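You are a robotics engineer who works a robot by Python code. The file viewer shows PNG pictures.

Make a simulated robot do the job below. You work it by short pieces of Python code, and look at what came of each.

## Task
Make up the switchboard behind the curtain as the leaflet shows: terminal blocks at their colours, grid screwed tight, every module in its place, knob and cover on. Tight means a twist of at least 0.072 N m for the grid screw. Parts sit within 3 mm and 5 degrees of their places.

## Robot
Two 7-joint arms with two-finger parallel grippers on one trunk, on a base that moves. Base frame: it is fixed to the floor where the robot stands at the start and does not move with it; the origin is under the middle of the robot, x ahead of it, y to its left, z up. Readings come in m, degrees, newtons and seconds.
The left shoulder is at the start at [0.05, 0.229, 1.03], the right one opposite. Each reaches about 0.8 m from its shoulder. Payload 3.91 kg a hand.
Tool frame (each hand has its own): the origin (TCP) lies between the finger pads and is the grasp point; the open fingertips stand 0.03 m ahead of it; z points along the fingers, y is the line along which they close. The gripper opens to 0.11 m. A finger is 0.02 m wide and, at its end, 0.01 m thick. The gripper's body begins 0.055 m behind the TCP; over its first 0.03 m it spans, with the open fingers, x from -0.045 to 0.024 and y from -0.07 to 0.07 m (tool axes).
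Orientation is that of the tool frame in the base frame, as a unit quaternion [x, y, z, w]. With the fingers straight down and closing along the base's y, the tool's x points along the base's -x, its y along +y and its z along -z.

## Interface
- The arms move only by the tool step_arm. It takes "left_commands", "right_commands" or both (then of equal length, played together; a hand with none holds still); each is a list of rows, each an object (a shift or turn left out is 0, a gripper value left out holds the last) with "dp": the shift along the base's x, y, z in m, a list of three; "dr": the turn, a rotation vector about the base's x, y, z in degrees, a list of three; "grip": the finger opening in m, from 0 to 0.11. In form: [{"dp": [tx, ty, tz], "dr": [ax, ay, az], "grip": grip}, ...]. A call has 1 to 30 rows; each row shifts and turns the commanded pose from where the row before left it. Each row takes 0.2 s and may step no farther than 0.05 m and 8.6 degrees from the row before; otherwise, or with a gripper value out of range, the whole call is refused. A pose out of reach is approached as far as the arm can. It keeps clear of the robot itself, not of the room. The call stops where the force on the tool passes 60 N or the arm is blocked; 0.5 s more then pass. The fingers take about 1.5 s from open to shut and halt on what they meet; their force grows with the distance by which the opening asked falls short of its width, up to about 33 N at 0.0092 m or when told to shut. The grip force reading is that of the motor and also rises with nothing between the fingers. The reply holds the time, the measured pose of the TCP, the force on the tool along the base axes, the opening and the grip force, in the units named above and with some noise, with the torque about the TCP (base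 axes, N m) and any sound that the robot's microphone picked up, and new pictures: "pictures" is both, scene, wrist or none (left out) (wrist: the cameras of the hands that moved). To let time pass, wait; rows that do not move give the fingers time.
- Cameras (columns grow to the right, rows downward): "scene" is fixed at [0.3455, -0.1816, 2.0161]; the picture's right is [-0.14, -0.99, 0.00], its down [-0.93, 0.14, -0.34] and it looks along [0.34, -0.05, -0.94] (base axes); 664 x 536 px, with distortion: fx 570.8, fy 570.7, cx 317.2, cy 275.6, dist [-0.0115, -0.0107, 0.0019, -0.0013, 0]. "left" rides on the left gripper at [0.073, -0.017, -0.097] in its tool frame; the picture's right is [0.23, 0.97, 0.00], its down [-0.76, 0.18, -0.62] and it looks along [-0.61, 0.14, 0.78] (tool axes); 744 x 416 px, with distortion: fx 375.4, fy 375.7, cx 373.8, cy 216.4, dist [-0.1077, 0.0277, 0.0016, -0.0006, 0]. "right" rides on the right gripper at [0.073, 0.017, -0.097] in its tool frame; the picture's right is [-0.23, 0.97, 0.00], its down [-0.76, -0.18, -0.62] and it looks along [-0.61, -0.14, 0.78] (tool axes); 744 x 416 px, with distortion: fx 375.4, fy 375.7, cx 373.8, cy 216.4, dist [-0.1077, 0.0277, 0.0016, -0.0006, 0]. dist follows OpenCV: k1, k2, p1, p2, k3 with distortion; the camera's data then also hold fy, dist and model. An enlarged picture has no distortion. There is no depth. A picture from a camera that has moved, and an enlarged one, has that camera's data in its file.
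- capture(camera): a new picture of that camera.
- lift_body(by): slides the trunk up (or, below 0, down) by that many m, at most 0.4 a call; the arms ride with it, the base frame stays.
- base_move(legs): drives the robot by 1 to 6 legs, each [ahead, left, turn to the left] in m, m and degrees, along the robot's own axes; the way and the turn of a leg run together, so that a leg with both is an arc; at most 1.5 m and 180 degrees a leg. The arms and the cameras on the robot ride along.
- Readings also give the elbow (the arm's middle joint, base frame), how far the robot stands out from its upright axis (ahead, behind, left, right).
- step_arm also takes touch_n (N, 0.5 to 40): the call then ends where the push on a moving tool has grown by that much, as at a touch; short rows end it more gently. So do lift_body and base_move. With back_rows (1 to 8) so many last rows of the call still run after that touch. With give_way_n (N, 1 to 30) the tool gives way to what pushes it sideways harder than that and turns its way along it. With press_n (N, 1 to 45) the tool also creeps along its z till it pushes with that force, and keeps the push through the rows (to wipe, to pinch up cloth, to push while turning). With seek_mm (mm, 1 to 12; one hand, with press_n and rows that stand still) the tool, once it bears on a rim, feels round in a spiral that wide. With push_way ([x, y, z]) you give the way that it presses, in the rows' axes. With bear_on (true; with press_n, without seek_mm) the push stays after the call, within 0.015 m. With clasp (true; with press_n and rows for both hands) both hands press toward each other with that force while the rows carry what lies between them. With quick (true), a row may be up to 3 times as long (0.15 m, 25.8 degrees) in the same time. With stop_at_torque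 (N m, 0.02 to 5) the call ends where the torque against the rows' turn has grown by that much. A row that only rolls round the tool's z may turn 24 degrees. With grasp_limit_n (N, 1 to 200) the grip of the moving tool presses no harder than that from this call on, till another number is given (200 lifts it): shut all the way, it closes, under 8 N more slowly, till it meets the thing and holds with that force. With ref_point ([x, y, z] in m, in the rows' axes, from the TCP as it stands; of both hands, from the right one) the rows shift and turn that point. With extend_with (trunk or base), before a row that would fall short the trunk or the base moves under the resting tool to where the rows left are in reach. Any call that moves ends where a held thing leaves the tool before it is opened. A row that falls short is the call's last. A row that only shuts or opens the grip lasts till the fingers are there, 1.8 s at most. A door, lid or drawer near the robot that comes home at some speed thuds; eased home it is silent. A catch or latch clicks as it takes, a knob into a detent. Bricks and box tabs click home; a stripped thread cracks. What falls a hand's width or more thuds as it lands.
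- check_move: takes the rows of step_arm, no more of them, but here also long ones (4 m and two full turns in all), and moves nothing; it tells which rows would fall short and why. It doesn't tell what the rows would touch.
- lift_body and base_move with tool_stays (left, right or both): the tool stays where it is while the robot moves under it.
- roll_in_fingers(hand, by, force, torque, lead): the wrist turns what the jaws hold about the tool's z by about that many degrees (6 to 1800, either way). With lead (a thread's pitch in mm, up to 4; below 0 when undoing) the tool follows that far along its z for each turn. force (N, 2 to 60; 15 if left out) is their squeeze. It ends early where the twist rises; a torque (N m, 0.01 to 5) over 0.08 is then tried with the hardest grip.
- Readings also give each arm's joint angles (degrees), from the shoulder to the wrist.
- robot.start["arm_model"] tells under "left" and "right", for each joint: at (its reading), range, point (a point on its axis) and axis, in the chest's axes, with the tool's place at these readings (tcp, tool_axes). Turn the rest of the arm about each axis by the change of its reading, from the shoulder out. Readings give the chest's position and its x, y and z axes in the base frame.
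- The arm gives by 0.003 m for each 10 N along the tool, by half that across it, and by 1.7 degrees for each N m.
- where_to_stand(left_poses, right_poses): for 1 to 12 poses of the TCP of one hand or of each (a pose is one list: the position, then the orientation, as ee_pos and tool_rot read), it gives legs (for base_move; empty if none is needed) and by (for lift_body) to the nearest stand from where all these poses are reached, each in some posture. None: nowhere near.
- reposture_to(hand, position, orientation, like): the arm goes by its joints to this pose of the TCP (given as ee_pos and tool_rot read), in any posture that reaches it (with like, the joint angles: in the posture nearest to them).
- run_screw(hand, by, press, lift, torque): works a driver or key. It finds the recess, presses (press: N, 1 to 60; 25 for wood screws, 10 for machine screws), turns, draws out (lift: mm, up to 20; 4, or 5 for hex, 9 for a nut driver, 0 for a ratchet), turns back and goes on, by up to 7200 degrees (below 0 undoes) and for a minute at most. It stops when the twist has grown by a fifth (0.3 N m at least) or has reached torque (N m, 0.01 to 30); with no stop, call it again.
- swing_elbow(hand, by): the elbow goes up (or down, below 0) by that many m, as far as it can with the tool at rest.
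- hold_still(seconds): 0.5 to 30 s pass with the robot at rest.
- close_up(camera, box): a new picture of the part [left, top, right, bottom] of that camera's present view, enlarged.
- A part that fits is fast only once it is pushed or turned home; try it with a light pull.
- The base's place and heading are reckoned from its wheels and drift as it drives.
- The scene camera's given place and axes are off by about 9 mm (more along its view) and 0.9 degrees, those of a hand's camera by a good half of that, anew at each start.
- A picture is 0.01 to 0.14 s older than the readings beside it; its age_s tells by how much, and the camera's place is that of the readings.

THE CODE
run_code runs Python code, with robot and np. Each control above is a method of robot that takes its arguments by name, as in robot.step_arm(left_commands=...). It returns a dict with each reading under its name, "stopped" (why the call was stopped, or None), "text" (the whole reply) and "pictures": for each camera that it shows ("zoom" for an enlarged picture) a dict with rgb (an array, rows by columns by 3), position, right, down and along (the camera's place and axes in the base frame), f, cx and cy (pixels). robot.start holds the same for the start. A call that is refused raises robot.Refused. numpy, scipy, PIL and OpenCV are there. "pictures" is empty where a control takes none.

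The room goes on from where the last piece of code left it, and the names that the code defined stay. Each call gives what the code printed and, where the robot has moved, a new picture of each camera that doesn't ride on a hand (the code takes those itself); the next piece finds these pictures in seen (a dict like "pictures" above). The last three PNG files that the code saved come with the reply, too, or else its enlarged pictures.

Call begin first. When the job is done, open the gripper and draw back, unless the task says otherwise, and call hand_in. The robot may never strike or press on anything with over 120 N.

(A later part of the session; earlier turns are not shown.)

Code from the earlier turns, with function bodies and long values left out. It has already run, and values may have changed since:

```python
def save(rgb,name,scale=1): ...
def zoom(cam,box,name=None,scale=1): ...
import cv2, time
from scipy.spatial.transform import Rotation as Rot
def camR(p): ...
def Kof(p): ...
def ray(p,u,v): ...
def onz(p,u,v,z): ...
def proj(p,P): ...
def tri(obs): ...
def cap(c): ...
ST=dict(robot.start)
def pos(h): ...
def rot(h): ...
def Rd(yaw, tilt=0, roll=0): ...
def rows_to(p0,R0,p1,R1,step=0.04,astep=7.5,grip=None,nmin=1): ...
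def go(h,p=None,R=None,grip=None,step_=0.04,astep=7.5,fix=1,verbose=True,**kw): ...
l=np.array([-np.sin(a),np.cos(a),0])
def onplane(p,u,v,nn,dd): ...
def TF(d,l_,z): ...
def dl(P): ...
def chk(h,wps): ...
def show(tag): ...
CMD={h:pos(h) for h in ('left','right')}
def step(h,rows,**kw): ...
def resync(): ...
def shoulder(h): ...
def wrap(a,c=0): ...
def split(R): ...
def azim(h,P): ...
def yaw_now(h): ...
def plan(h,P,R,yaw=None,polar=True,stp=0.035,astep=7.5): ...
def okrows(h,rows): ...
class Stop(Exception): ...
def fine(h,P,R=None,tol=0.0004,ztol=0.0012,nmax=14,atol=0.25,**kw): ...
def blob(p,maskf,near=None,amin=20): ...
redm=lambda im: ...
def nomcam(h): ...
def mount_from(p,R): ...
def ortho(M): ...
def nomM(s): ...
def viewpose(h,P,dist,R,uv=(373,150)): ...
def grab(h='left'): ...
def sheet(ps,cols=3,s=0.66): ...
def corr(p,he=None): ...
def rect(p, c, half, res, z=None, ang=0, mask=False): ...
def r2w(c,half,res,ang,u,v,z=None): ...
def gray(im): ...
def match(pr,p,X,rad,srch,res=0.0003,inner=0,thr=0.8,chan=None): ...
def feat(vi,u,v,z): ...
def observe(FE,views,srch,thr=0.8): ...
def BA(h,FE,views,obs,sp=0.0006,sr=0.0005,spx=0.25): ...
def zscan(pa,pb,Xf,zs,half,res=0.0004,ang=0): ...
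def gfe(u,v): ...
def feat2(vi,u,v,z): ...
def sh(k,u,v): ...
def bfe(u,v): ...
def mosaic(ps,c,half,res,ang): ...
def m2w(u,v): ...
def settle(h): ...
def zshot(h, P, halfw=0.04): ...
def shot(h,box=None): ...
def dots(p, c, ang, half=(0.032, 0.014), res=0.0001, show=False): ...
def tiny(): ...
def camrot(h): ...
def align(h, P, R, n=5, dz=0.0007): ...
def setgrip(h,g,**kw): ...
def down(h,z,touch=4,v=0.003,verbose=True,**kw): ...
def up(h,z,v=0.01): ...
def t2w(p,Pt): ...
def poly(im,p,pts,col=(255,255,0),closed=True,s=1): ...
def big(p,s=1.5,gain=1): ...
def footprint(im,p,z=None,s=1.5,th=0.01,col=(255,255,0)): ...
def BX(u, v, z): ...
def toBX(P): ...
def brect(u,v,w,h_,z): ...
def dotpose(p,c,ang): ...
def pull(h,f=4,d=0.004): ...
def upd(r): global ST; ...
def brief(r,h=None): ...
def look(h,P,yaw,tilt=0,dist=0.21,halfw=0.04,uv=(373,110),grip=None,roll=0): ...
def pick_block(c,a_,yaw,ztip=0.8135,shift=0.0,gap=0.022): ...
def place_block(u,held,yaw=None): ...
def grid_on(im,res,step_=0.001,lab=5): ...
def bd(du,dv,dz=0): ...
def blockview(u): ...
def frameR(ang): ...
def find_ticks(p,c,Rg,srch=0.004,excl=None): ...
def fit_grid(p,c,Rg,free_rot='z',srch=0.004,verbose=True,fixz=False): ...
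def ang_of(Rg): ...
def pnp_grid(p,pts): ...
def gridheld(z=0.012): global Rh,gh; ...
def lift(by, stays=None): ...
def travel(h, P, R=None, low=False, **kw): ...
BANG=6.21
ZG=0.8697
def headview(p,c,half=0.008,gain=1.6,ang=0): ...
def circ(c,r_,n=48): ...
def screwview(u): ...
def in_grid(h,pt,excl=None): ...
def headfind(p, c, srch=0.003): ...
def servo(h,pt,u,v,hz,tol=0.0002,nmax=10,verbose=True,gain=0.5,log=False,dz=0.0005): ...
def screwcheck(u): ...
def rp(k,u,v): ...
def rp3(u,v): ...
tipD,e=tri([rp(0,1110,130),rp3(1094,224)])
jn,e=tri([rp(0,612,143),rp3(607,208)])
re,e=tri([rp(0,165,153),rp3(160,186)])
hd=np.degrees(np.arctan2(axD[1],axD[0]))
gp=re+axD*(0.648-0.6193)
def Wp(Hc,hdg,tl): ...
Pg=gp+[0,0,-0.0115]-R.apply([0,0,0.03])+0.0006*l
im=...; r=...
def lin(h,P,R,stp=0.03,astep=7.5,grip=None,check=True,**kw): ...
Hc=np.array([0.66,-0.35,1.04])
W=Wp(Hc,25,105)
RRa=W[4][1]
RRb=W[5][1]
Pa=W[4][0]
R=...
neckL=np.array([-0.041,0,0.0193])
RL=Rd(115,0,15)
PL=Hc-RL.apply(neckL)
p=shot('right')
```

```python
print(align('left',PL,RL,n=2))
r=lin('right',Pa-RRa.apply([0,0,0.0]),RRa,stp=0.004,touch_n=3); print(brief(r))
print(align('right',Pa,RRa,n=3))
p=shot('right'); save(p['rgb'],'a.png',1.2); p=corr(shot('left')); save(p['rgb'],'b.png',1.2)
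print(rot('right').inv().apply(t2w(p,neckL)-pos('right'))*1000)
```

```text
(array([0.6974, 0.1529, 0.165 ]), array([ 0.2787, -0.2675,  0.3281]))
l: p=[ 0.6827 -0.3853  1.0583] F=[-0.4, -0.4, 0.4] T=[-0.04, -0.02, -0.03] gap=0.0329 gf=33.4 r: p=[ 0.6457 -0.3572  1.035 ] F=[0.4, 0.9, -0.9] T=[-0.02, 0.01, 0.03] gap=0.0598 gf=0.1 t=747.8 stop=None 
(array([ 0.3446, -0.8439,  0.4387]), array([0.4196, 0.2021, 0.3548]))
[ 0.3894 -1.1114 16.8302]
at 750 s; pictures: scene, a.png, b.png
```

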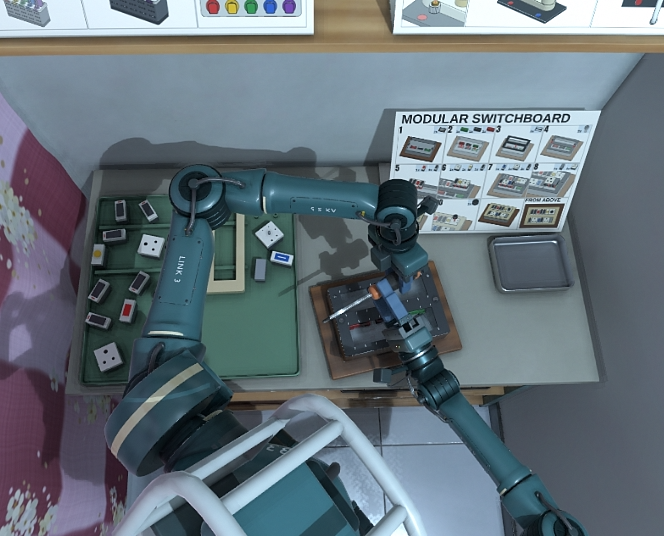

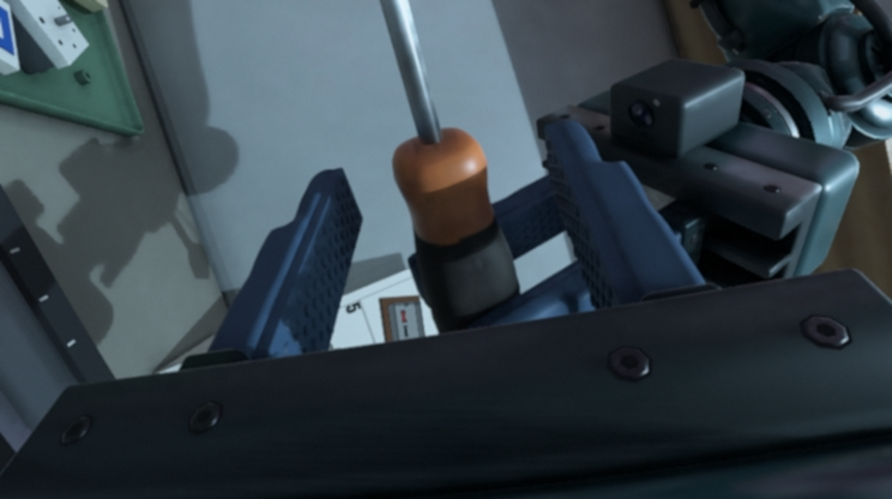

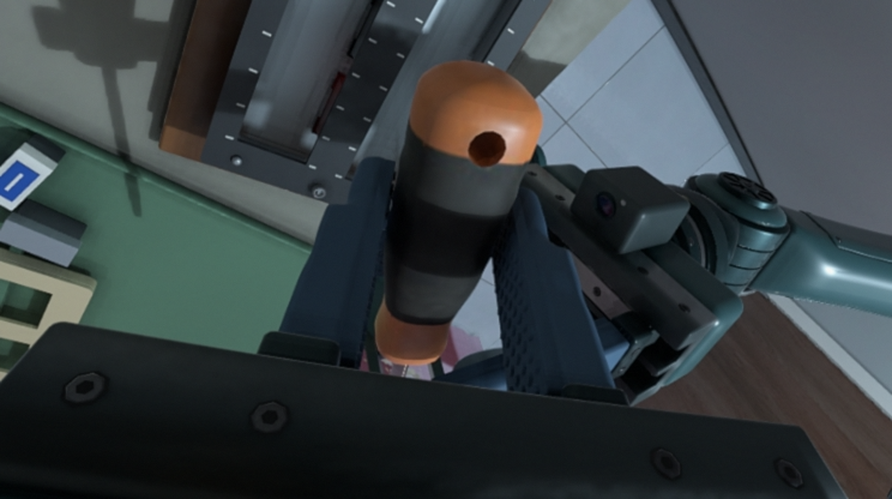

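```python
r=setgrip('right',0.0,grasp_limit_n=200); print(brief(r))
pa=shot('right')
if 0.02<ST['right_finger_gap']<0.032:
    r=setgrip('left',0.06); print(brief(r))
    lin('left',PL-RL.apply([0,0,0.07]),RL,stp=0.01); print(brief({}))
pb=shot('right'); save(sheet([pa,pb],2,0.9),'a.png')
```

```text
l: p=[ 0.6827 -0.3853  1.0584] F=[-0.1, -0.7, -0.1] T=[-0.02, -0.03, -0.04] gap=0.0329 gf=32.8 r: p=[ 0.6461 -0.3569  1.0365] F=[-0.4, -1.2, -0.9] T=[-0.01, 0.02, 0.01] gap=0.0252 gf=32.9 t=751.8 stop=None 
l: p=[ 0.6827 -0.3853  1.0584] F=[-0.4, -0.2, -0.1] T=[-0.02, -0.04, 0.0] gap=0.0596 gf=0.0 r: p=[ 0.646  -0.3571  1.0364] F=[0.2, -0.7, -0.3] T=[-0.04, 0.01, 0.02] gap=0.0252 gf=32.7 t=753.1 stop=None 
l: p=[ 0.6979 -0.3781  1.1259] F=[-0.3, -0.2, 0.7] T=[0.0, -0.01, 0.01] gap=0.0596 gf=0.1 r: p=[ 0.646  -0.357   1.0364] F=[0.0, -0.6, -1.4] T=[-0.02, 0.05, -0.01] gap=0.0252 gf=32.9 t=754.9 stop=None
at 755 s; pictures: scene, a.png
```

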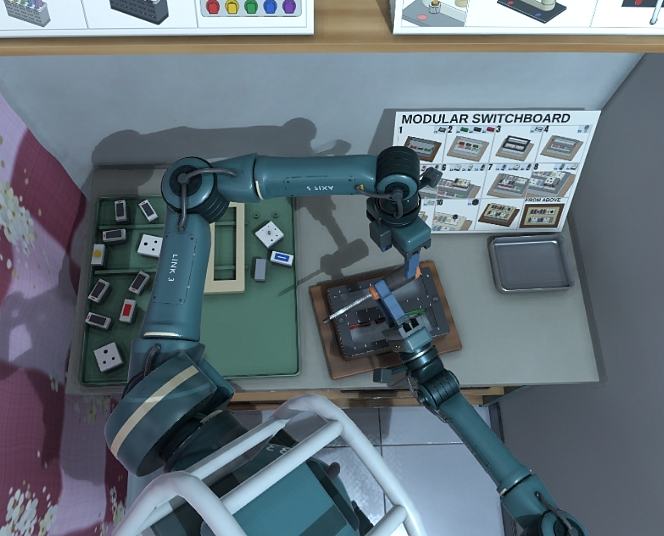

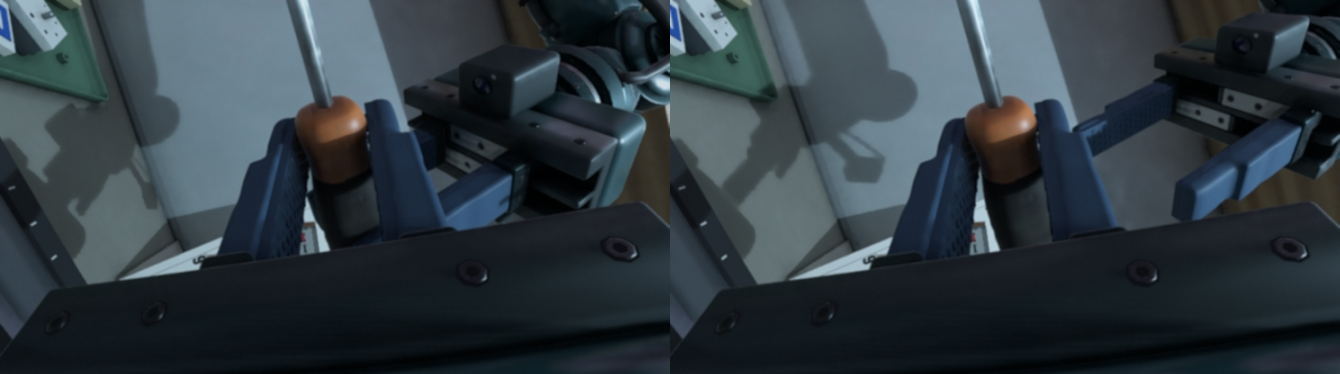

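```python
Rrel=RRa.inv()*RL     # left grip's axes in the right tool frame
travel('left',[0.78,-0.34,1.2],Rd(150),yaw=150,grip=0.11)
Pb=Hc+[0,0,0.01]-RRb.apply([0,0,0.016])
lin('right',Pb,RRb,astep=5); print(align('right',Pb,RRb,n=2),ST['right_joint angles'])
yc=(RRb*Rrel).apply([0,1,0]); print('closing axis',yc,np.degrees(np.arctan2(yc[1],yc[0])))
HV=[]; cD=Hc+[0,0,-0.005]
for yaw in (205,125):
    R=Rd(yaw,25); P=viewpose('left',cD,0.30,R,uv=(373,130)); print(P)
    travel('left',[P[0],P[1],1.2],R,yaw=yaw); travel('left',P,R,yaw=yaw,touch_n=5); settle('left'); HV.append(corr(shot('left')))
    travel('left',[P[0],P[1],1.2],R,yaw=yaw)
save(sheet(HV,1,1.3),'a.png')
```

```text
(array([0.2859, 1.0783, 0.7461]), array([-0.0547,  0.0272, -0.0505])) [74.2, 22.4, -100.0, 100.1, -92.8, -13.3, -14.4]
closing axis [-0.5736 -0.8192  0.    ] -125.00000000000001
[ 0.7651 -0.2882  1.1701]
[ 0.7391 -0.4427  1.1701]
Traceback (most recent call last):
  File "code97", line 10, in <module>
    travel('left',[P[0],P[1],1.2],R,yaw=yaw); travel('left',P,R,yaw=yaw,touch_n=5); settle('left'); HV.append(corr(shot('left')))
    ~~~~~~^^^^^^^^^^^^^^^^^^^^^^^^^^^^^^^^^^
  File "code69", line 15, in travel
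    return _travel(h,P,R,**kw)
  File "code19", line 53, in travel
    if not ok: raise Stop('unreachable: '+t)
               ^^^^^^^^^^^^^^^^^^^^^^^^^^^^^
Stop: unreachable: left hand would fall short: row 10, 11 (row 10: joint 3, 6 at its end (1 is at the shoulder); short by 0.013 m and 6.0 degrees; the last pose is in reach with the trunk moved by 0.05 m; with extend_with the robot looks for a place from which the rows are in reach)
at 768 s; pictures: scene
```

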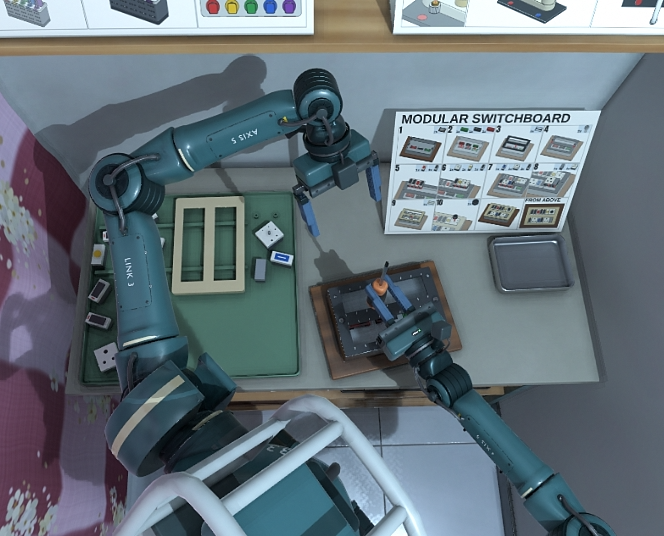

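```python
print(brief({}),ST['left_joint angles'])
travel('left',[0.77,-0.30,1.15],Rd(205,20),yaw=205,stp=0.015)
for yaw,tilt,dist,uv in ((140,15,0.27,(373,150)),(125,15,0.27,(373,200)),(140,10,0.27,(373,220)),(150,10,0.27,(373,220))):
    R=Rd(yaw,tilt); P=viewpose('left',cD,dist,R,uv=uv); print(yaw,tilt,P,P-Hc,okrows('left',plan('left',P,R,yaw))[1][:100])
im=big(HV[0],1.4); poly(im,HV[0],[Hc+[0,0,0.1],Hc+[0,0,-0.11]],closed=False,s=1.4); save(im,'a.png')
```

```text
l: p=[ 0.7637 -0.2887  1.1997] F=[-0.9, 0.0, 0.7] T=[-0.01, 0.01, 0.02] gap=0.11 gf=0.2 r: p=[ 0.6462 -0.3563  1.0513] F=[-0.3, -0.5, -0.6] T=[-0.02, 0.04, -0.02] gap=0.0252 gf=33.2 t=767.6 stop=None  [116.2, 57.9, -96.6, 86.8, -52.7, 97.6, 112.7]
140 15 [ 0.7339 -0.397   1.157 ] [ 0.0739 -0.047   0.117 ] every row is in reach
125 15 [ 0.7382 -0.4297  1.1312] [ 0.0782 -0.0797  0.0912] every row is in reach
140 10 [ 0.7583 -0.4052  1.1298] [ 0.0983 -0.0552  0.0898] every row is in reach
150 10 [ 0.7664 -0.3872  1.1298] [ 0.1064 -0.0372  0.0898] every row is in reach
at 769 s; pictures: scene, a.png
```

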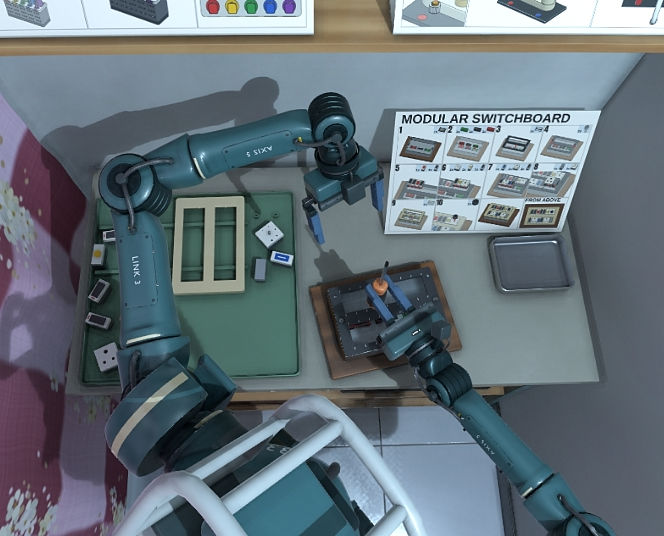

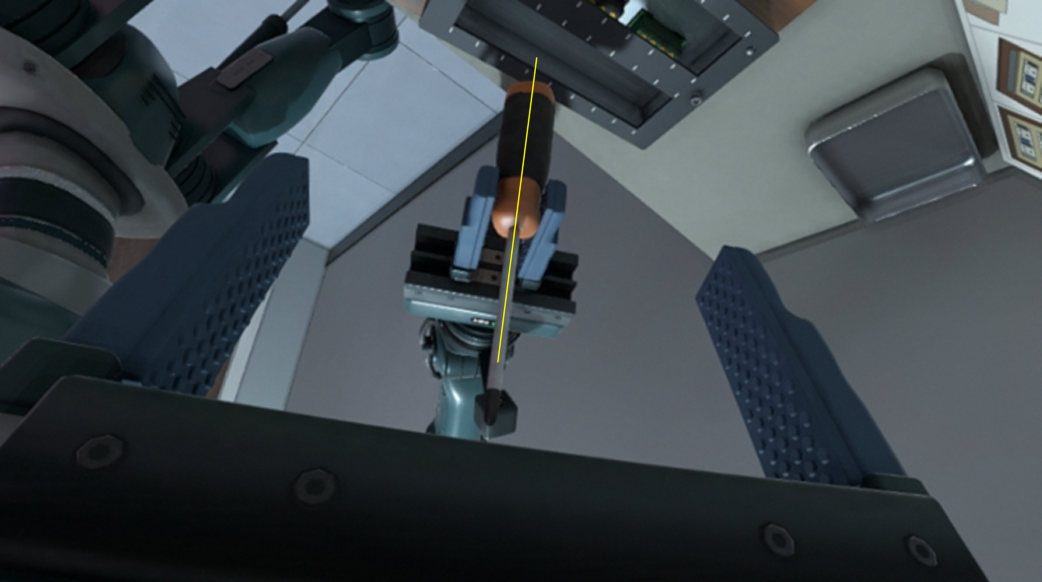

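```python
travel('left',[0.80,-0.2,1.12],Rd(205,10),yaw=205,stp=0.02)
RRc=Rd(25,90)
for sgn in (-1,1):
    for hdg,tl in ((25,90),(15,90),(35,90)):
        Rm=Rd(hdg,tl)*Rot.from_euler('z',180+sgn*90,degrees=True); Re=Rd(hdg,tl)
        print(sgn,hdg,chk('right',[(Pb,Rd(hdg,tl)*Rot.from_euler('z',180+sgn*45,degrees=True)),(Pb,Rm),(Pb,Rd(hdg,tl)*Rot.from_euler('z',180+sgn*135,degrees=True)),(Pb,Re)])[:200])
```

```text
-1 25 every row is in reach
-1 15 every row is in reach
-1 35 every row is in reach
1 25 every row is in reach
1 15 every row is in reach
1 35 right hand would fall short: row 4 (row 4: joint 3, 7 at its end (1 is at the shoulder); short by 0.002 m and 19.0 degrees; another posture of the arm reaches the last pose; with extend_with the robot
at 770 s; pictures: scene
```

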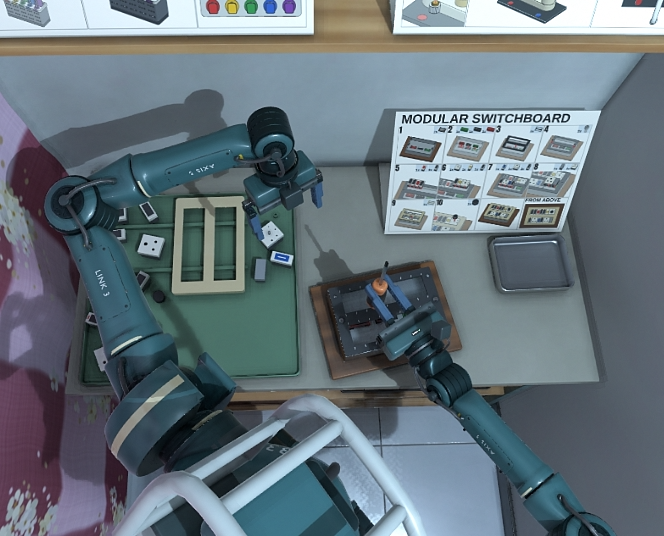

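```python
for a_ in (135,90,45,0): lin('right',Pb,Rd(25,90)*Rot.from_euler('z',a_,degrees=True),astep=5)
RRb=Rd(25,90); Hd=np.array([0.66,-0.35,1.03]); Pb=Hd-RRb.apply([0,0,0.016])
lin('right',Pb,RRb,stp=0.005); print(align('right',Pb,RRb,n=2),ST['right_joint angles'])
yc=(RRb*Rrel).apply([0,1,0]); print('closing axis',np.degrees(np.arctan2(yc[1],yc[0])))
HV=[]; cD=Hd+[0,0,-0.01]
for yaw,tilt in ((205,15),(125,15)):
    R=Rd(yaw,tilt); P=viewpose('left',cD,0.28,R,uv=(373,185)); print(P)
    travel('left',P,R,yaw=yaw,stp=0.02); settle('left'); HV.append(corr(shot('left')))
ims=[]
for p in HV:
    im=big(p,1.3); poly(im,p,[Hd+[0,0,0.089],Hd+[0,0,-0.12]],closed=False,s=1.3); ims.append(im[:420,250:700])
save(np.hstack(ims),'a.png')
```

```text
(array([0.579 , 0.0186, 0.4574]), array([ 0.2528, -0.0441,  0.3641])) [59.3, 22.5, -85.2, 98.7, -148.0, -3.0, -151.3]
closing axis 175.0
[ 0.753  -0.2872  1.131 ]
[ 0.738  -0.4307  1.131 ]
at 788 s; pictures: scene, a.png
```

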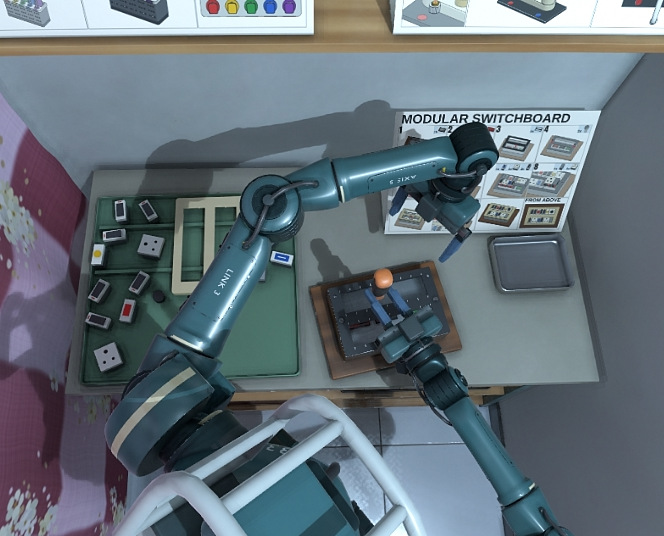

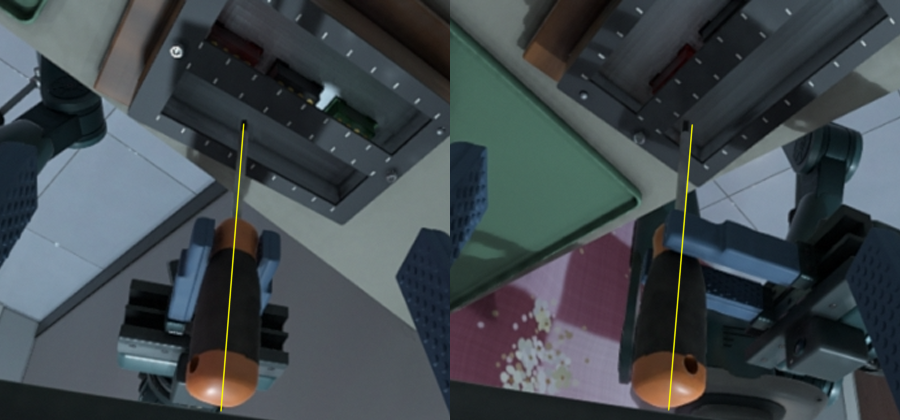

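```python
def side(p,c,half=(0.03,0.12),res=0.0003,gain=1.5):
    # picture of the upright plane through c that faces the camera; returns image and its right axis
    d=np.array(c)-p['position']; d[2]=0; d/=np.linalg.norm(d); ri=np.array([d[1],-d[0],0])
    nx,ny=round(half[0]/res),round(half[1]/res); U,W=np.meshgrid(np.arange(-nx,nx+1)*res,np.arange(-ny,ny+1)*res)
    P=np.array(c)+U[...,None]*ri-W[...,None]*np.array([0,0,1.]); uv=proj(p,P.reshape(-1,3)).reshape(U.shape+(2,)).astype(np.float32)
    return np.clip(cv2.remap(np.asarray(p['rgb']),uv[...,0],uv[...,1],cv2.INTER_CUBIC)*float(gain),0,255),ri
ims=[side(p,Hd+[0,0,-0.005],(0.03,0.125)) for p in HV]
save(np.hstack([grid_on(i,0.0003,0.002) for i,_ in ims]),'a.png'); print([r_ for _,r_ in ims])
```

```text
[array([-0.5665,  0.8241,  0.    ]), array([0.7142, 0.7   , 0.    ])]
at 788 s; pictures: a.png
```

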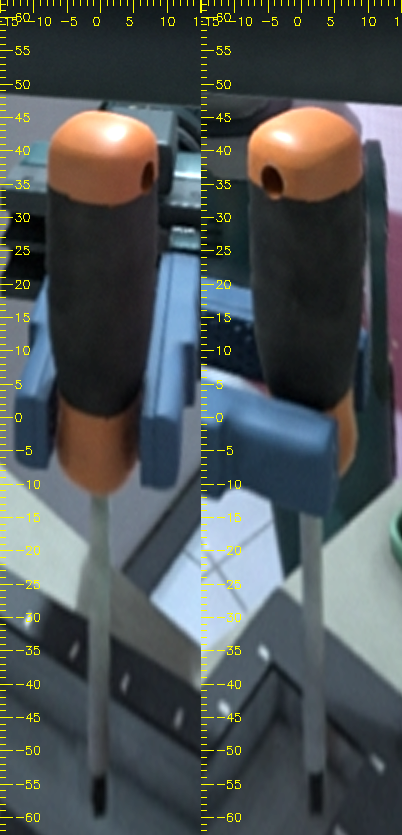

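```python
capD=Hd+np.array([0.00015,0.00156,0.072]); axv=np.array([3.85,1.0,-195.]); axv/=np.linalg.norm(axv)
Pr0=shot('right'); 
travel('left',[0.75,-0.36,1.13],Rd(100,5),yaw=100,grip=0.055,stp=0.02)
lift(0.06,'both')
print(align('right',Pb,RRb,n=2))
q=Rot.align_vectors([axv],[[0,0,-1.]])[0]; RG=q*Rd(85); PG=capD+axv*(capD[2]-1.086)
travel('left',[0.73,-0.35,1.155],RG,yaw=85,stp=0.02)
travel('left',PG-0.069*axv,RG,yaw=85,stp=0.01,touch_n=4)
print(align('left',PG-0.065*axv,RG,n=3),ST['left_joint angles'])
p=corr(shot('left')); im=big(p,1.3)
for z in (0.065-0.008,0.065+0.01): poly(im,p,t2w(p,circ([0,0,z],0.0167)),s=1.3)
poly(im,p,t2w(p,[[0,0,0.04],[0,0,0.245]]),closed=False,s=1.3); save(im,'a.png')
```

```text
lift [0.2687, -0.0961, 1.2656] [ 0.7496 -0.3605  1.1291] [ 0.6459 -0.3564  1.0288] None
(array([ 0.8284, -0.3127,  0.0996]), array([-0.1965, -0.1131, -0.0635]))
(array([-0.0002,  0.5541, -0.3283]), array([ 0.2165, -0.0903, -0.1074])) [104.8, 40.4, -94.6, 105.3, -78.7, 92.5, 22.2]
at 799 s; pictures: scene, a.png
```

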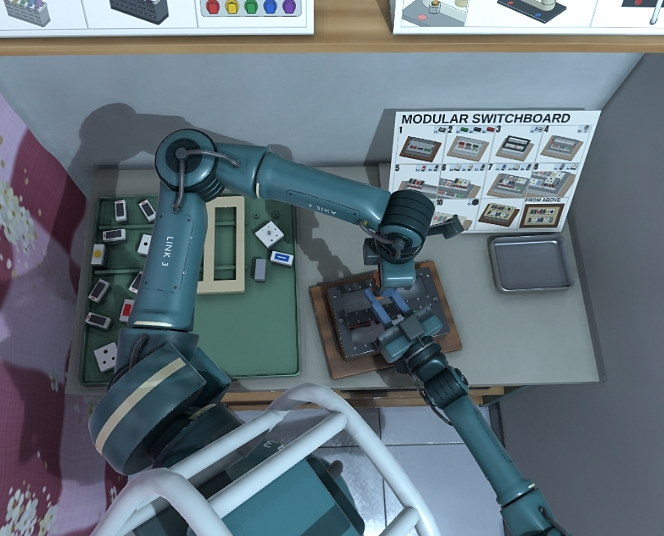

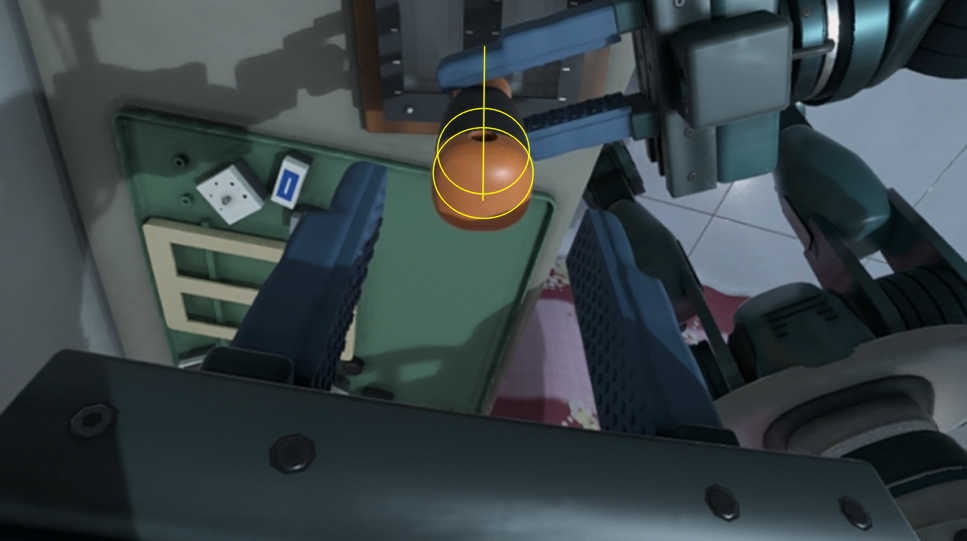

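```python
r=lin('left',PG,RG,stp=0.004,touch_n=3); print(align('left',PG,RG,n=3))
r=setgrip('left',0.0,grasp_limit_n=200); print(brief(r))
pa=corr(shot('left'))
if 0.028<ST['left_finger_gap']<0.037:
    r=setgrip('right',0.06); print(brief(r))
    lin('right',Pb-RRb.apply([0,0,0.05]),RRb,stp=0.008)
pb=corr(shot('left')); ims=[]
for p in (pa,pb):
    im=big(p,1.3); poly(im,p,t2w(p,[[0,0,0.0],[0,0,0.18]]),closed=False,s=1.3); ims.append(im[:430,250:750])
save(np.hstack(ims),'a.png'); print(brief({}))
save(shot('right')['rgb'],'b.png')
```

```text
(array([ 0.3535, -0.6007,  0.3105]), array([ 0.1372, -0.1001,  0.0383]))
l: p=[ 0.6605 -0.3494  1.0865] F=[0.9, 0.2, -0.2] T=[-0.04, -0.02, 0.01] gap=0.0329 gf=32.7 r: p=[ 0.6452 -0.3564  1.0307] F=[-0.8, 0.1, -0.9] T=[0.0, -0.05, 0.02] gap=0.0247 gf=32.7 t=805.7 stop=None 
l: p=[ 0.6604 -0.3494  1.0863] F=[0.4, 0.2, 0.2] T=[0.0, 0.0, 0.01] gap=0.0329 gf=32.7 r: p=[ 0.6451 -0.3562  1.0306] F=[0.5, -0.1, 0.7] T=[-0.02, 0.01, 0.04] gap=0.06 gf=0.0 t=807.2 stop=None 
l: p=[ 0.6607 -0.3494  1.0867] F=[0.0, 0.5, -0.3] T=[-0.01, 0.0, 0.02] gap=0.0329 gf=32.7 r: p=[ 0.6017 -0.3775  1.0306] F=[0.2, 0.0, 0.4] T=[0.0, -0.01, -0.01] gap=0.06 gf=0.0 t=809.1 stop=None
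at 809 s; pictures: scene, a.png, b.png
```

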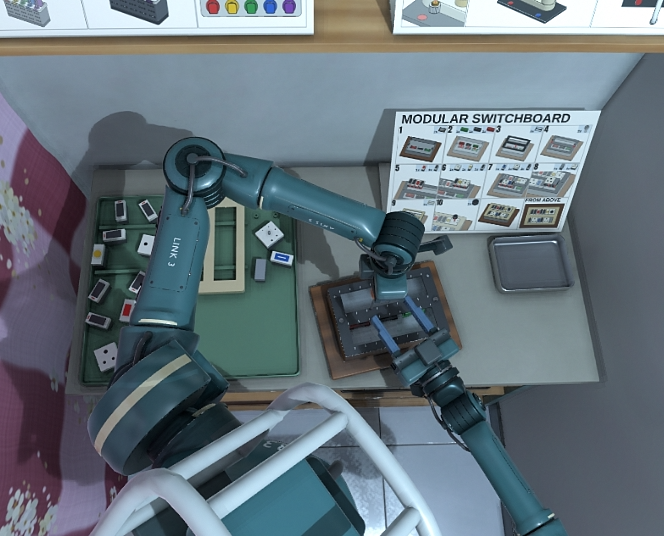

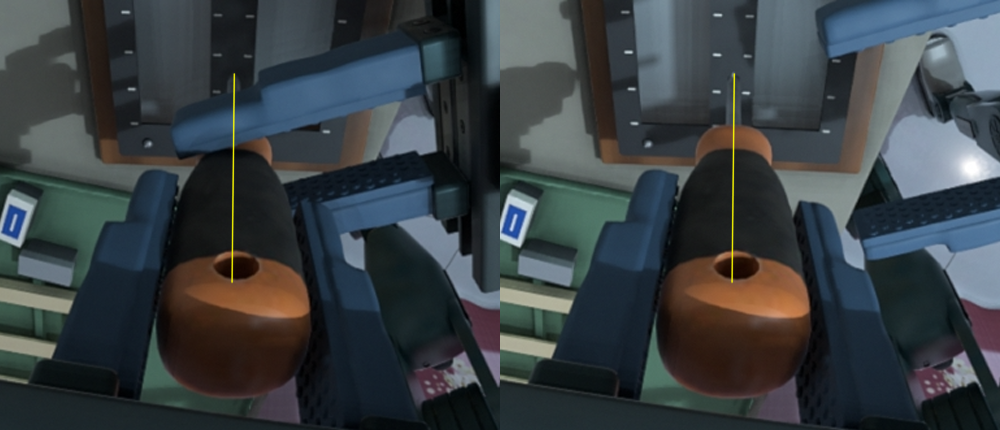

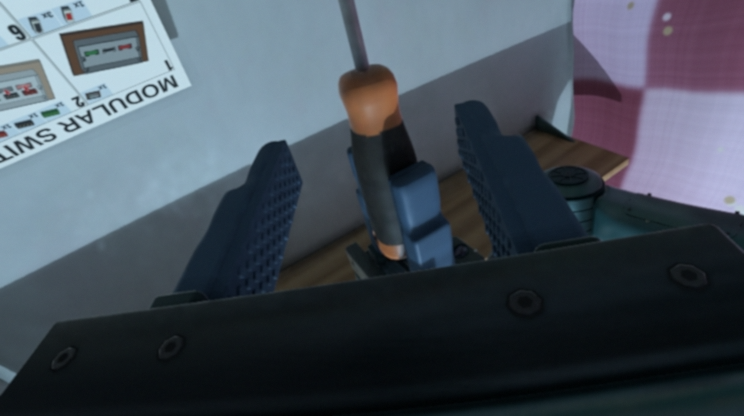

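```python
lin('right',[0.55,-0.41,1.03],RRb,stp=0.015,grip=0.11)
lin('right',[0.53,-0.43,0.99],Rd(15,45),stp=0.015,astep=5); print(ST['right_joint angles'])
R=Rd(BANG+90); 
travel('left',BX(-0.103,-0.025,1.08),R,yaw=96,stp=0.01); print(align('left',BX(-0.103,-0.025,1.066),R,n=3))
r=down('left',1.04,touch=1.5,v=0.001)
def tipview(p,tz,c=None):
    c=t2w(p,[0,0,tz]); return grid_on(np.clip(rect(p,c,0.008,0.00005,ang=split(p['Rt'])[0])*2.0,0,255),0.00005)
q=corr(shot('left')); tz=q['tcpm'][2]-ZG; print(tz)
p=zshot('left',t2w(q,[0,0,tz]),0.02); save(tipview(p,tz),'a.png',1.5); save(shot('right')['rgb'],'b.png')
```

```text
[91.5, 32.4, -120.2, 112.6, -131.8, 21.0, -140.0]
(array([-0.4072, -0.1209,  0.3944]), array([-0.0442, -0.5274, -0.0868]))
l: p=[ 0.6338 -0.294   1.0465] F=[-0.2, 0.0, 1.1] T=[0.01, -0.05, -0.02] gap=0.0329 gf=32.9 t=822.2 stop=stopped in row 22 (left hand): the force on the tool changed by as much as  
0.1759054810961046
at 822 s; pictures: scene, a.png, b.png
```

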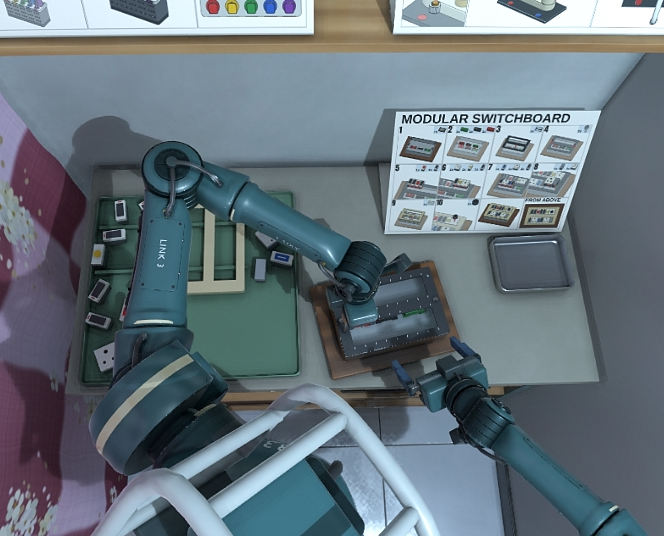

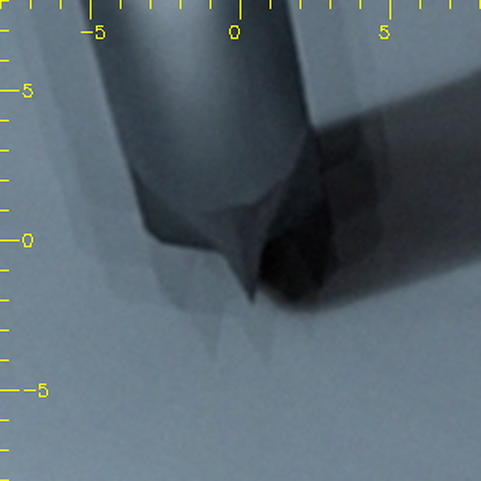

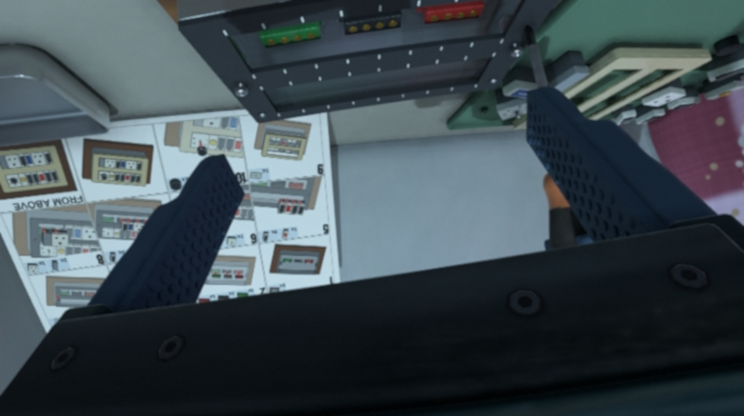

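```python
tipT=np.array([0.0009,-0.0003,0.176])
up('left',1.066,v=0.005)
def gridshot(h,P,halfw):
    # enlarged picture whose camera place is fixed by the grid's ticks (box frame = grid frame)
    q=corr(shot(h)); f=fit_grid(q,BX(0,0,ZG),frameR(BANG),'z',verbose=False,srch=0.003)
    p=zshot(h,P,halfw); dR=frameR(BANG)*f[1].inv()
    p['position']=BX(0,0,ZG)+dR.apply(q['position']-f[0]); p['tcpm']=BX(0,0,ZG)+dR.apply(q['tcpm']-f[0]); p['Rt']=dR*q['Rt']
    for k in ('right','down','along'): p[k]=dR.apply(q[k])
    p['fit']=f; return p
HS={}; ims=[]
for u in (-0.103,0.103):
    ps=[]
    for yaw in ((-84,6) if u<0 else (96,6)):
        R=Rd(yaw); P=BX(u,0,1.068)+R.apply([-0.02,0,0])
        travel('left',P,R,yaw=yaw,stp=0.015); settle('left')
        p=gridshot('left',BX(u,0,ZG+0.008),0.012); ps.append(p); print(toBX(p['fit'][0])*1000,ang_of(p['fit'][1]),p['fit'][2:])
        ims.append(headview(p,BX(u,0,ZG+0.008),ang=BANG))
    X_,e=tri([(p,*proj(p,headfind(p,BX(u,0,ZG+0.008)))[0]) for p in ps]); HS[u]=X_; print(u,(toBX(X_)-[0,0,ZG])*1000,e)
save(np.hstack(ims),'a.png')
```

```text
[ -0.0201   0.2845 869.1603] 6.115912809078882 (15, np.float64(0.0887252802798414))
[  1.2247  -0.2984 869.063 ] 6.132183221311072 (13, np.float64(0.0955495463568658))
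-0.103 [-103.5943   -0.5574    8.5595] [0.0001, 0.0001]
[ -0.3683   0.1089 868.6341] 6.159524033451394 (15, np.float64(0.12060740859409518))
[  0.2283  -0.3019 870.1653] 6.119984694443676 (27, np.float64(0.13638657571345714))
0.103 [102.5632  -0.5377   8.6042] [0.0002, 0.0002]
at 841 s; pictures: scene, a.png
```

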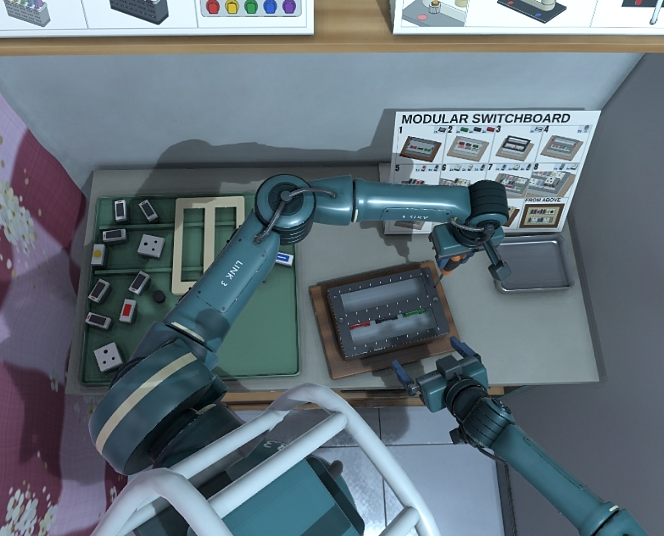

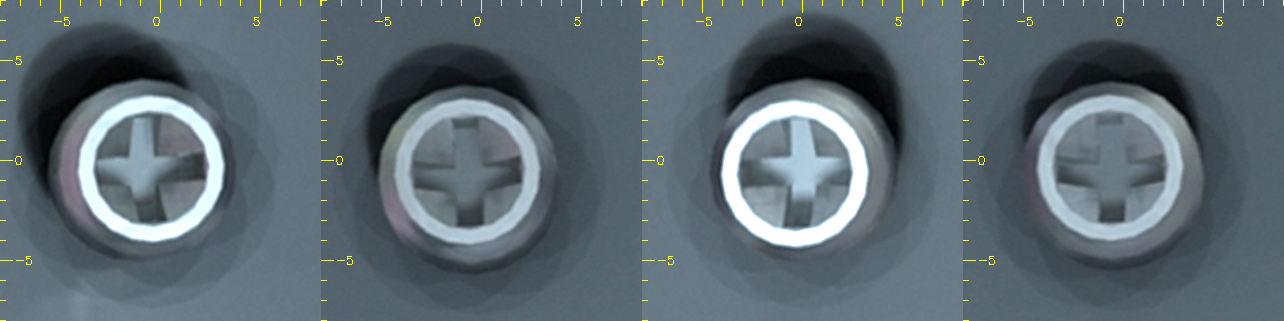

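```python
BC=BX(0.0002,0,0.865); BANG=6.14; ZG=0.8695
R=Rd(96); travel('left',BX(0.1026,-0.0005,1.066)-R.apply(tipT*[1,1,0]),R,yaw=96,stp=0.015)
print(align('left',BX(0.1026,-0.0005,1.062)-R.apply(tipT*[1,1,0]),R,n=2))
servo('left',tipT,0.10256,-0.00054,0.0136,tol=0.0003)
r=upd(robot.run_screw(hand='left',by=2400,press=10,lift=4,torque=0.10)); resync(); print(r['text'])
def rightview(P,halfw=0.02):
    return zshot('right',P,halfw)
p=rightview(BX(0.103,0,ZG+0.008)); save(p['rgb'][::-1,::-1],'a.png')
```

```text
(array([0.8966, 0.9121, 0.1288]), array([0.0139, 0.0587, 0.1221]))
servo 9 err mm [0.07 0.16 0.36] ticks 11 0.2
time_s: 912.2
left_ee_pos: [0.6793, -0.4955, 1.053]
left_tool_rot: [0.396, 0.918, -0.001, 0.0]
left_contact_force: [0.5, 0.1, -1.3]
left_wrist_torque: [-0.02, -0.01, 0.03]
left_finger_gap: 0.0328
left_gripper_force: 32.8
left_joint angles: [89.9, 15.9, -92.3, 64.3, -89.0, 87.8, -125.9]
left_elbow: [0.7172, -0.1963, 1.2527]
right_ee_pos: [0.5308, -0.4309, 0.9909]
right_tool_rot: [-0.119, 0.915, 0.05, 0.382]
right_contact_force: [-0.7, 0.1, 0.3]
right_wrist_torque: [-0.01, 0.0, 0.01]
right_finger_gap: 0.1098
right_gripper_force: 0.0
right_joint angles: [94.0, 32.5, -120.7, 113.8, -129.6, 21.0, -140.3]
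right_elbow: [0.1575, -0.5819, 1.2634]
trunk travel left (down, up): [-0.471, 0.032]
robot x, y, heading: [0.2669, -0.0956, -52.6]
stands out: [0.616, 0.295, 0.359, 0.45]
chest position: [0.2685, -0.0955, 1.256]
chest axes: [[0.6083, -0.7937, -0.0001], [0.7937, 0.6083, 0.0001], [0.0, -0.0001, 1.0]]
turned: 576.0
at 912 s; pictures: scene, a.png
```

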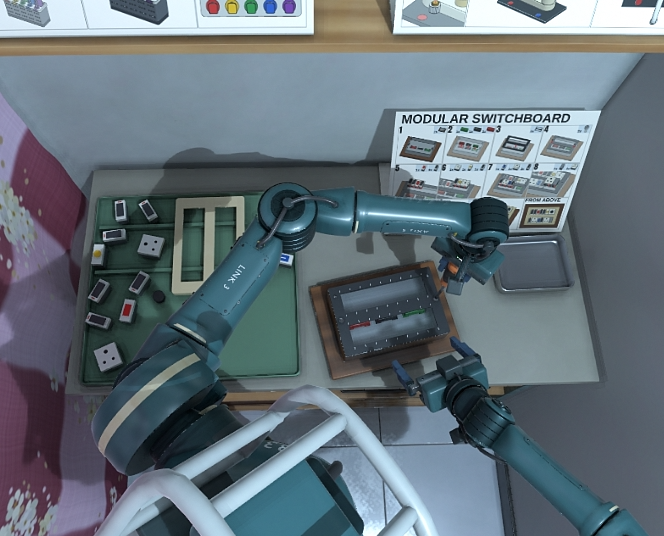

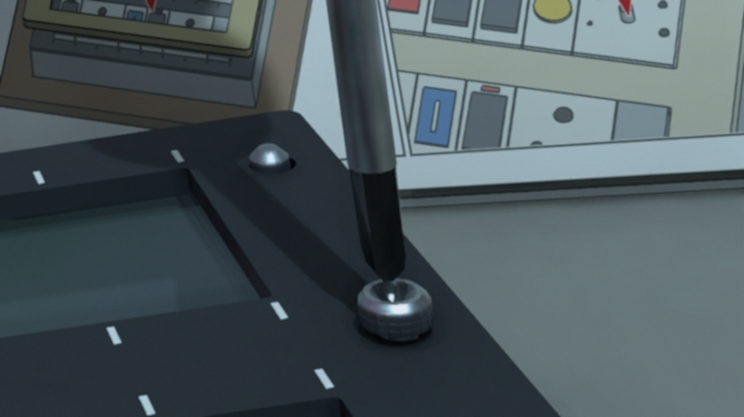

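```python
def headh(u,v,yaw):
    R=Rd(yaw); travel('left',BX(u,0,1.066)+R.apply([-0.03,0,0]),R,yaw=yaw,stp=0.015); settle('left')
    p=gridshot('left',BX(u,0,ZG+0.006),0.012); c=headfind(p,BX(u,v,ZG+0.006)); o,d=p['position'],c-p['position']; d/=np.linalg.norm(d)
    B0=BX(u,v,0); t=np.dot((B0-o)[:2],d[:2])/np.dot(d[:2],d[:2]); X_=o+t*d; print('head',(toBX(X_)-[0,0,ZG])*1000,'grid',toBX(p['fit'][0])*1000,ang_of(p['fit'][1])); return X_[2]-ZG
def tighten(u,v,hh,yaw=96,torque=0.10,by=2400):
    R=Rd(yaw); travel('left',BX(u,v,1.066)-R.apply(tipT*[1,1,0]),R,yaw=yaw,stp=0.015)
    align('left',BX(u,v,ZG+hh+0.007+tipT[2])-R.apply(tipT*[1,1,0]),R,n=2)
    servo('left',tipT,u,v,hh+0.0045,tol=0.0004,nmax=6)
    r=upd(robot.run_screw(hand='left',by=by,press=10,lift=4,torque=torque)); resync(); print(brief(r,'left'),r['stopped'],ST['left_joint angles'])
    p=rightview(BX(u,0,ZG+0.008),0.015); save(p['rgb'][::-1,::-1],'a.png'); return r
up('left',1.066,v=0.005)
hh=headh(0.10256,-0.00054,96)
p=zshot('left',t2w(shot('left'),tipT),0.02); save(tipview(p,tipT[2]),'b.png')
r=tighten(0.10256,-0.00054,hh)
```

```text
head [102.5922  -0.6227   6.2953] grid [  0.6675   0.0711 869.2803] 6.074308116631999
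servo 1 err mm [-0.04 -0.31 -0.02] ticks 11 0.09
l: p=[ 0.6808 -0.4954  1.0463] F=[-0.3, -0.5, 0.2] T=[-0.03, 0.02, 0.0] gap=0.0328 gf=32.8 t=970.5 stop=the twist has grown {'turned': 813.0} the twist has grown [87.1, 15.9, -90.4, 64.1, -92.0, 87.5, -129.1]
at 971 s; pictures: scene, b.png, a.png
```

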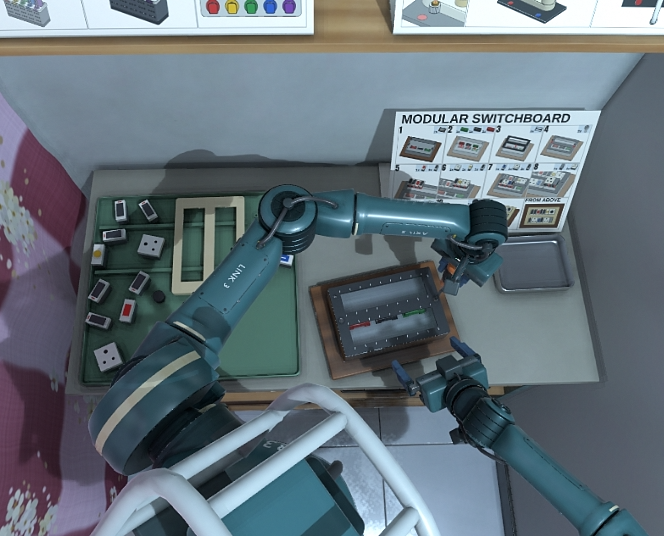

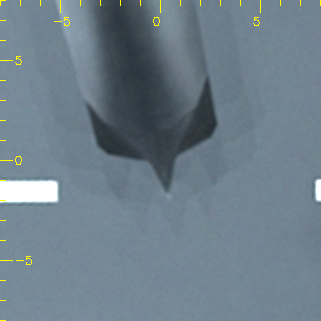

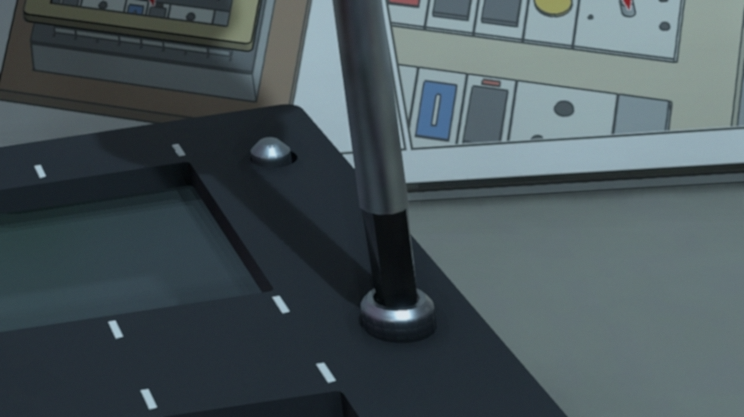

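```python
def meanFT(h,n=12):
    F=[];T=[]
    for i in range(n):
        step(h,[{}]); F.append(ST[h+'_contact_force']); T.append(ST[h+'_wrist_torque'])
    return np.mean(F,0),np.mean(T,0),np.std(T,0)[2]/np.sqrt(n)
def twist_test(h,limit=0.095,dstep=1.5,nmax=14):
    print('start',meanFT(h))
    for i in range(8):
        step(h,[{'dp':[0,0,-0.0007]}])
        if ST[h+'_contact_force'][2]>8: break
    F,T,s=meanFT(h); print('pressed',F,T,s); tot=0; y0=split(shot(h)['Rt'])[0]
    for i in range(nmax):
        ax=rot(h).apply([0,0,1]); step(h,[{'dr':(ax*dstep/2).tolist()}]*2); tot+=dstep
        F,T,s=meanFT(h,10); print(tot,round(wrap(y0-split(shot(h)['Rt'])[0]),2),'Fz',F[2].round(1),'Tz',T[2].round(3),'+-',s.round(3))
        if abs(T[2])>limit: break
    step(h,[{'dr':(-ax*1.0).tolist()}])
    return tot
print(ST['left_joint angles'])
twist_test('left')
p=rightview(BX(0.103,0,ZG+0.008),0.015); save(p['rgb'][::-1,::-1],'a.png',0.7)
```

```text
[87.1, 15.9, -90.4, 64.1, -92.0, 87.5, -129.1]
start (array([ 0.125 , -0.2667, -0.2833]), array([0.0092, 0.0042, 0.0092]), np.float64(0.0034274896331258522))
pressed [0.3333 0.9667 7.6   ] [ 0.1433 -0.055   0.0058] 0.0049241938614543995
1.5 1.26 Fz 7.5 Tz 0.051 +- 0.008
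3.0 2.84 Fz 7.2 Tz 0.055 +- 0.008
4.5 4.46 Fz 7.2 Tz 0.037 +- 0.005
6.0 5.92 Fz 7.1 Tz 0.034 +- 0.008
7.5 7.25 Fz 5.4 Tz 0.059 +- 0.005
9.0 8.71 Fz 7.6 Tz 0.044 +- 0.007
10.5 10.34 Fz 5.8 Tz 0.047 +- 0.008
12.0 11.91 Fz 7.4 Tz 0.032 +- 0.008
13.5 13.16 Fz 7.4 Tz 0.07 +- 0.007
15.0 14.67 Fz 5.7 Tz 0.06 +- 0.006
16.5 16.12 Fz 5.8 Tz 0.053 +- 0.006
18.0 17.63 Fz 5.5 Tz 0.068 +- 0.007
19.5 19.16 Fz 7.7 Tz 0.068 +- 0.007
21.0 20.64 Fz 7.5 Tz 0.085 +- 0.006
at 1032 s; pictures: scene, a.png
```

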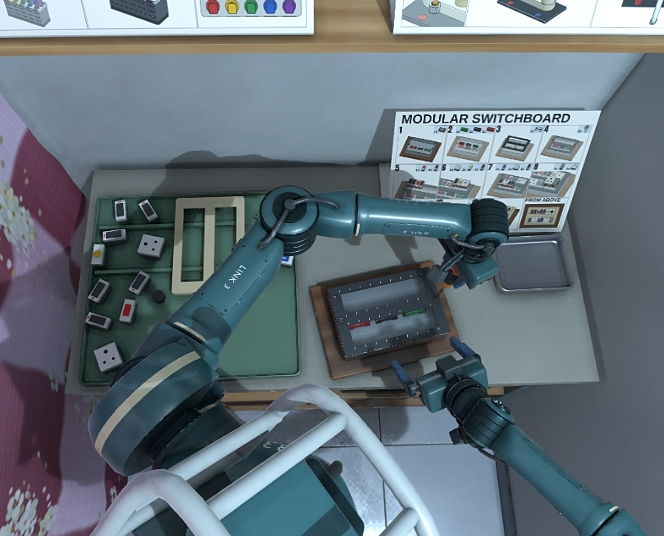

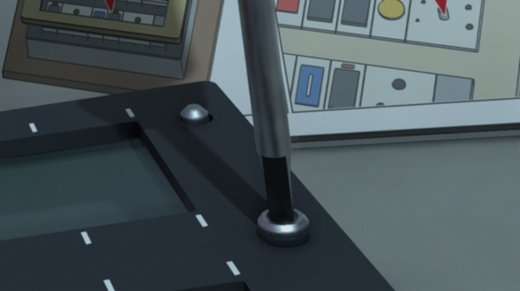

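```python
def twist_more(h,limit=0.10,dstep=1.5,nmax=10,fz=9):
    ok=0; y0=split(shot(h)['Rt'])[0]; log=[]
    for i in range(nmax):
        if ST[h+'_joint angles'][6]<-168: print('joint end'); break
        ax=rot(h).apply([0,0,1]); dz=-0.0004 if np.mean([x for x in log[-1:]] or [0])<fz-1.5 else 0
        step(h,[{'dr':(ax*dstep/2).tolist(),'dp':[0,0,dz/2]}]*2)
        F,T,s=meanFT(h,10); log.append(F[2]); print(round(wrap(y0-split(shot(h)['Rt'])[0]),2),'Fz',F[2].round(1),'Tz',T[2].round(3),'+-',s.round(3))
        ok=ok+1 if T[2]>limit else 0
        if ok>=2 or T[2]>limit+0.03: break
twist_more('left'); print(ST['left_joint angles'])
p=rightview(BX(0.103,0,ZG+0.008),0.015); save(p['rgb'][::-1,::-1],'a.png',0.7)
```

```text
1.09 Fz 7.4 Tz 0.065 +- 0.008
2.62 Fz 9.0 Tz 0.039 +- 0.005
4.05 Fz 7.2 Tz 0.061 +- 0.007
5.49 Fz 8.9 Tz 0.077 +- 0.005
6.92 Fz 6.7 Tz 0.065 +- 0.011
8.4 Fz 8.9 Tz 0.043 +- 0.008
10.11 Fz 9.2 Tz 0.065 +- 0.011
11.59 Fz 9.0 Tz 0.081 +- 0.007
12.91 Fz 9.1 Tz 0.078 +- 0.005
14.47 Fz 9.0 Tz 0.071 +- 0.006
[87.1, 15.5, -90.5, 63.1, -91.7, 87.5, -164.3]
at 1069 s; pictures: scene, a.png
```

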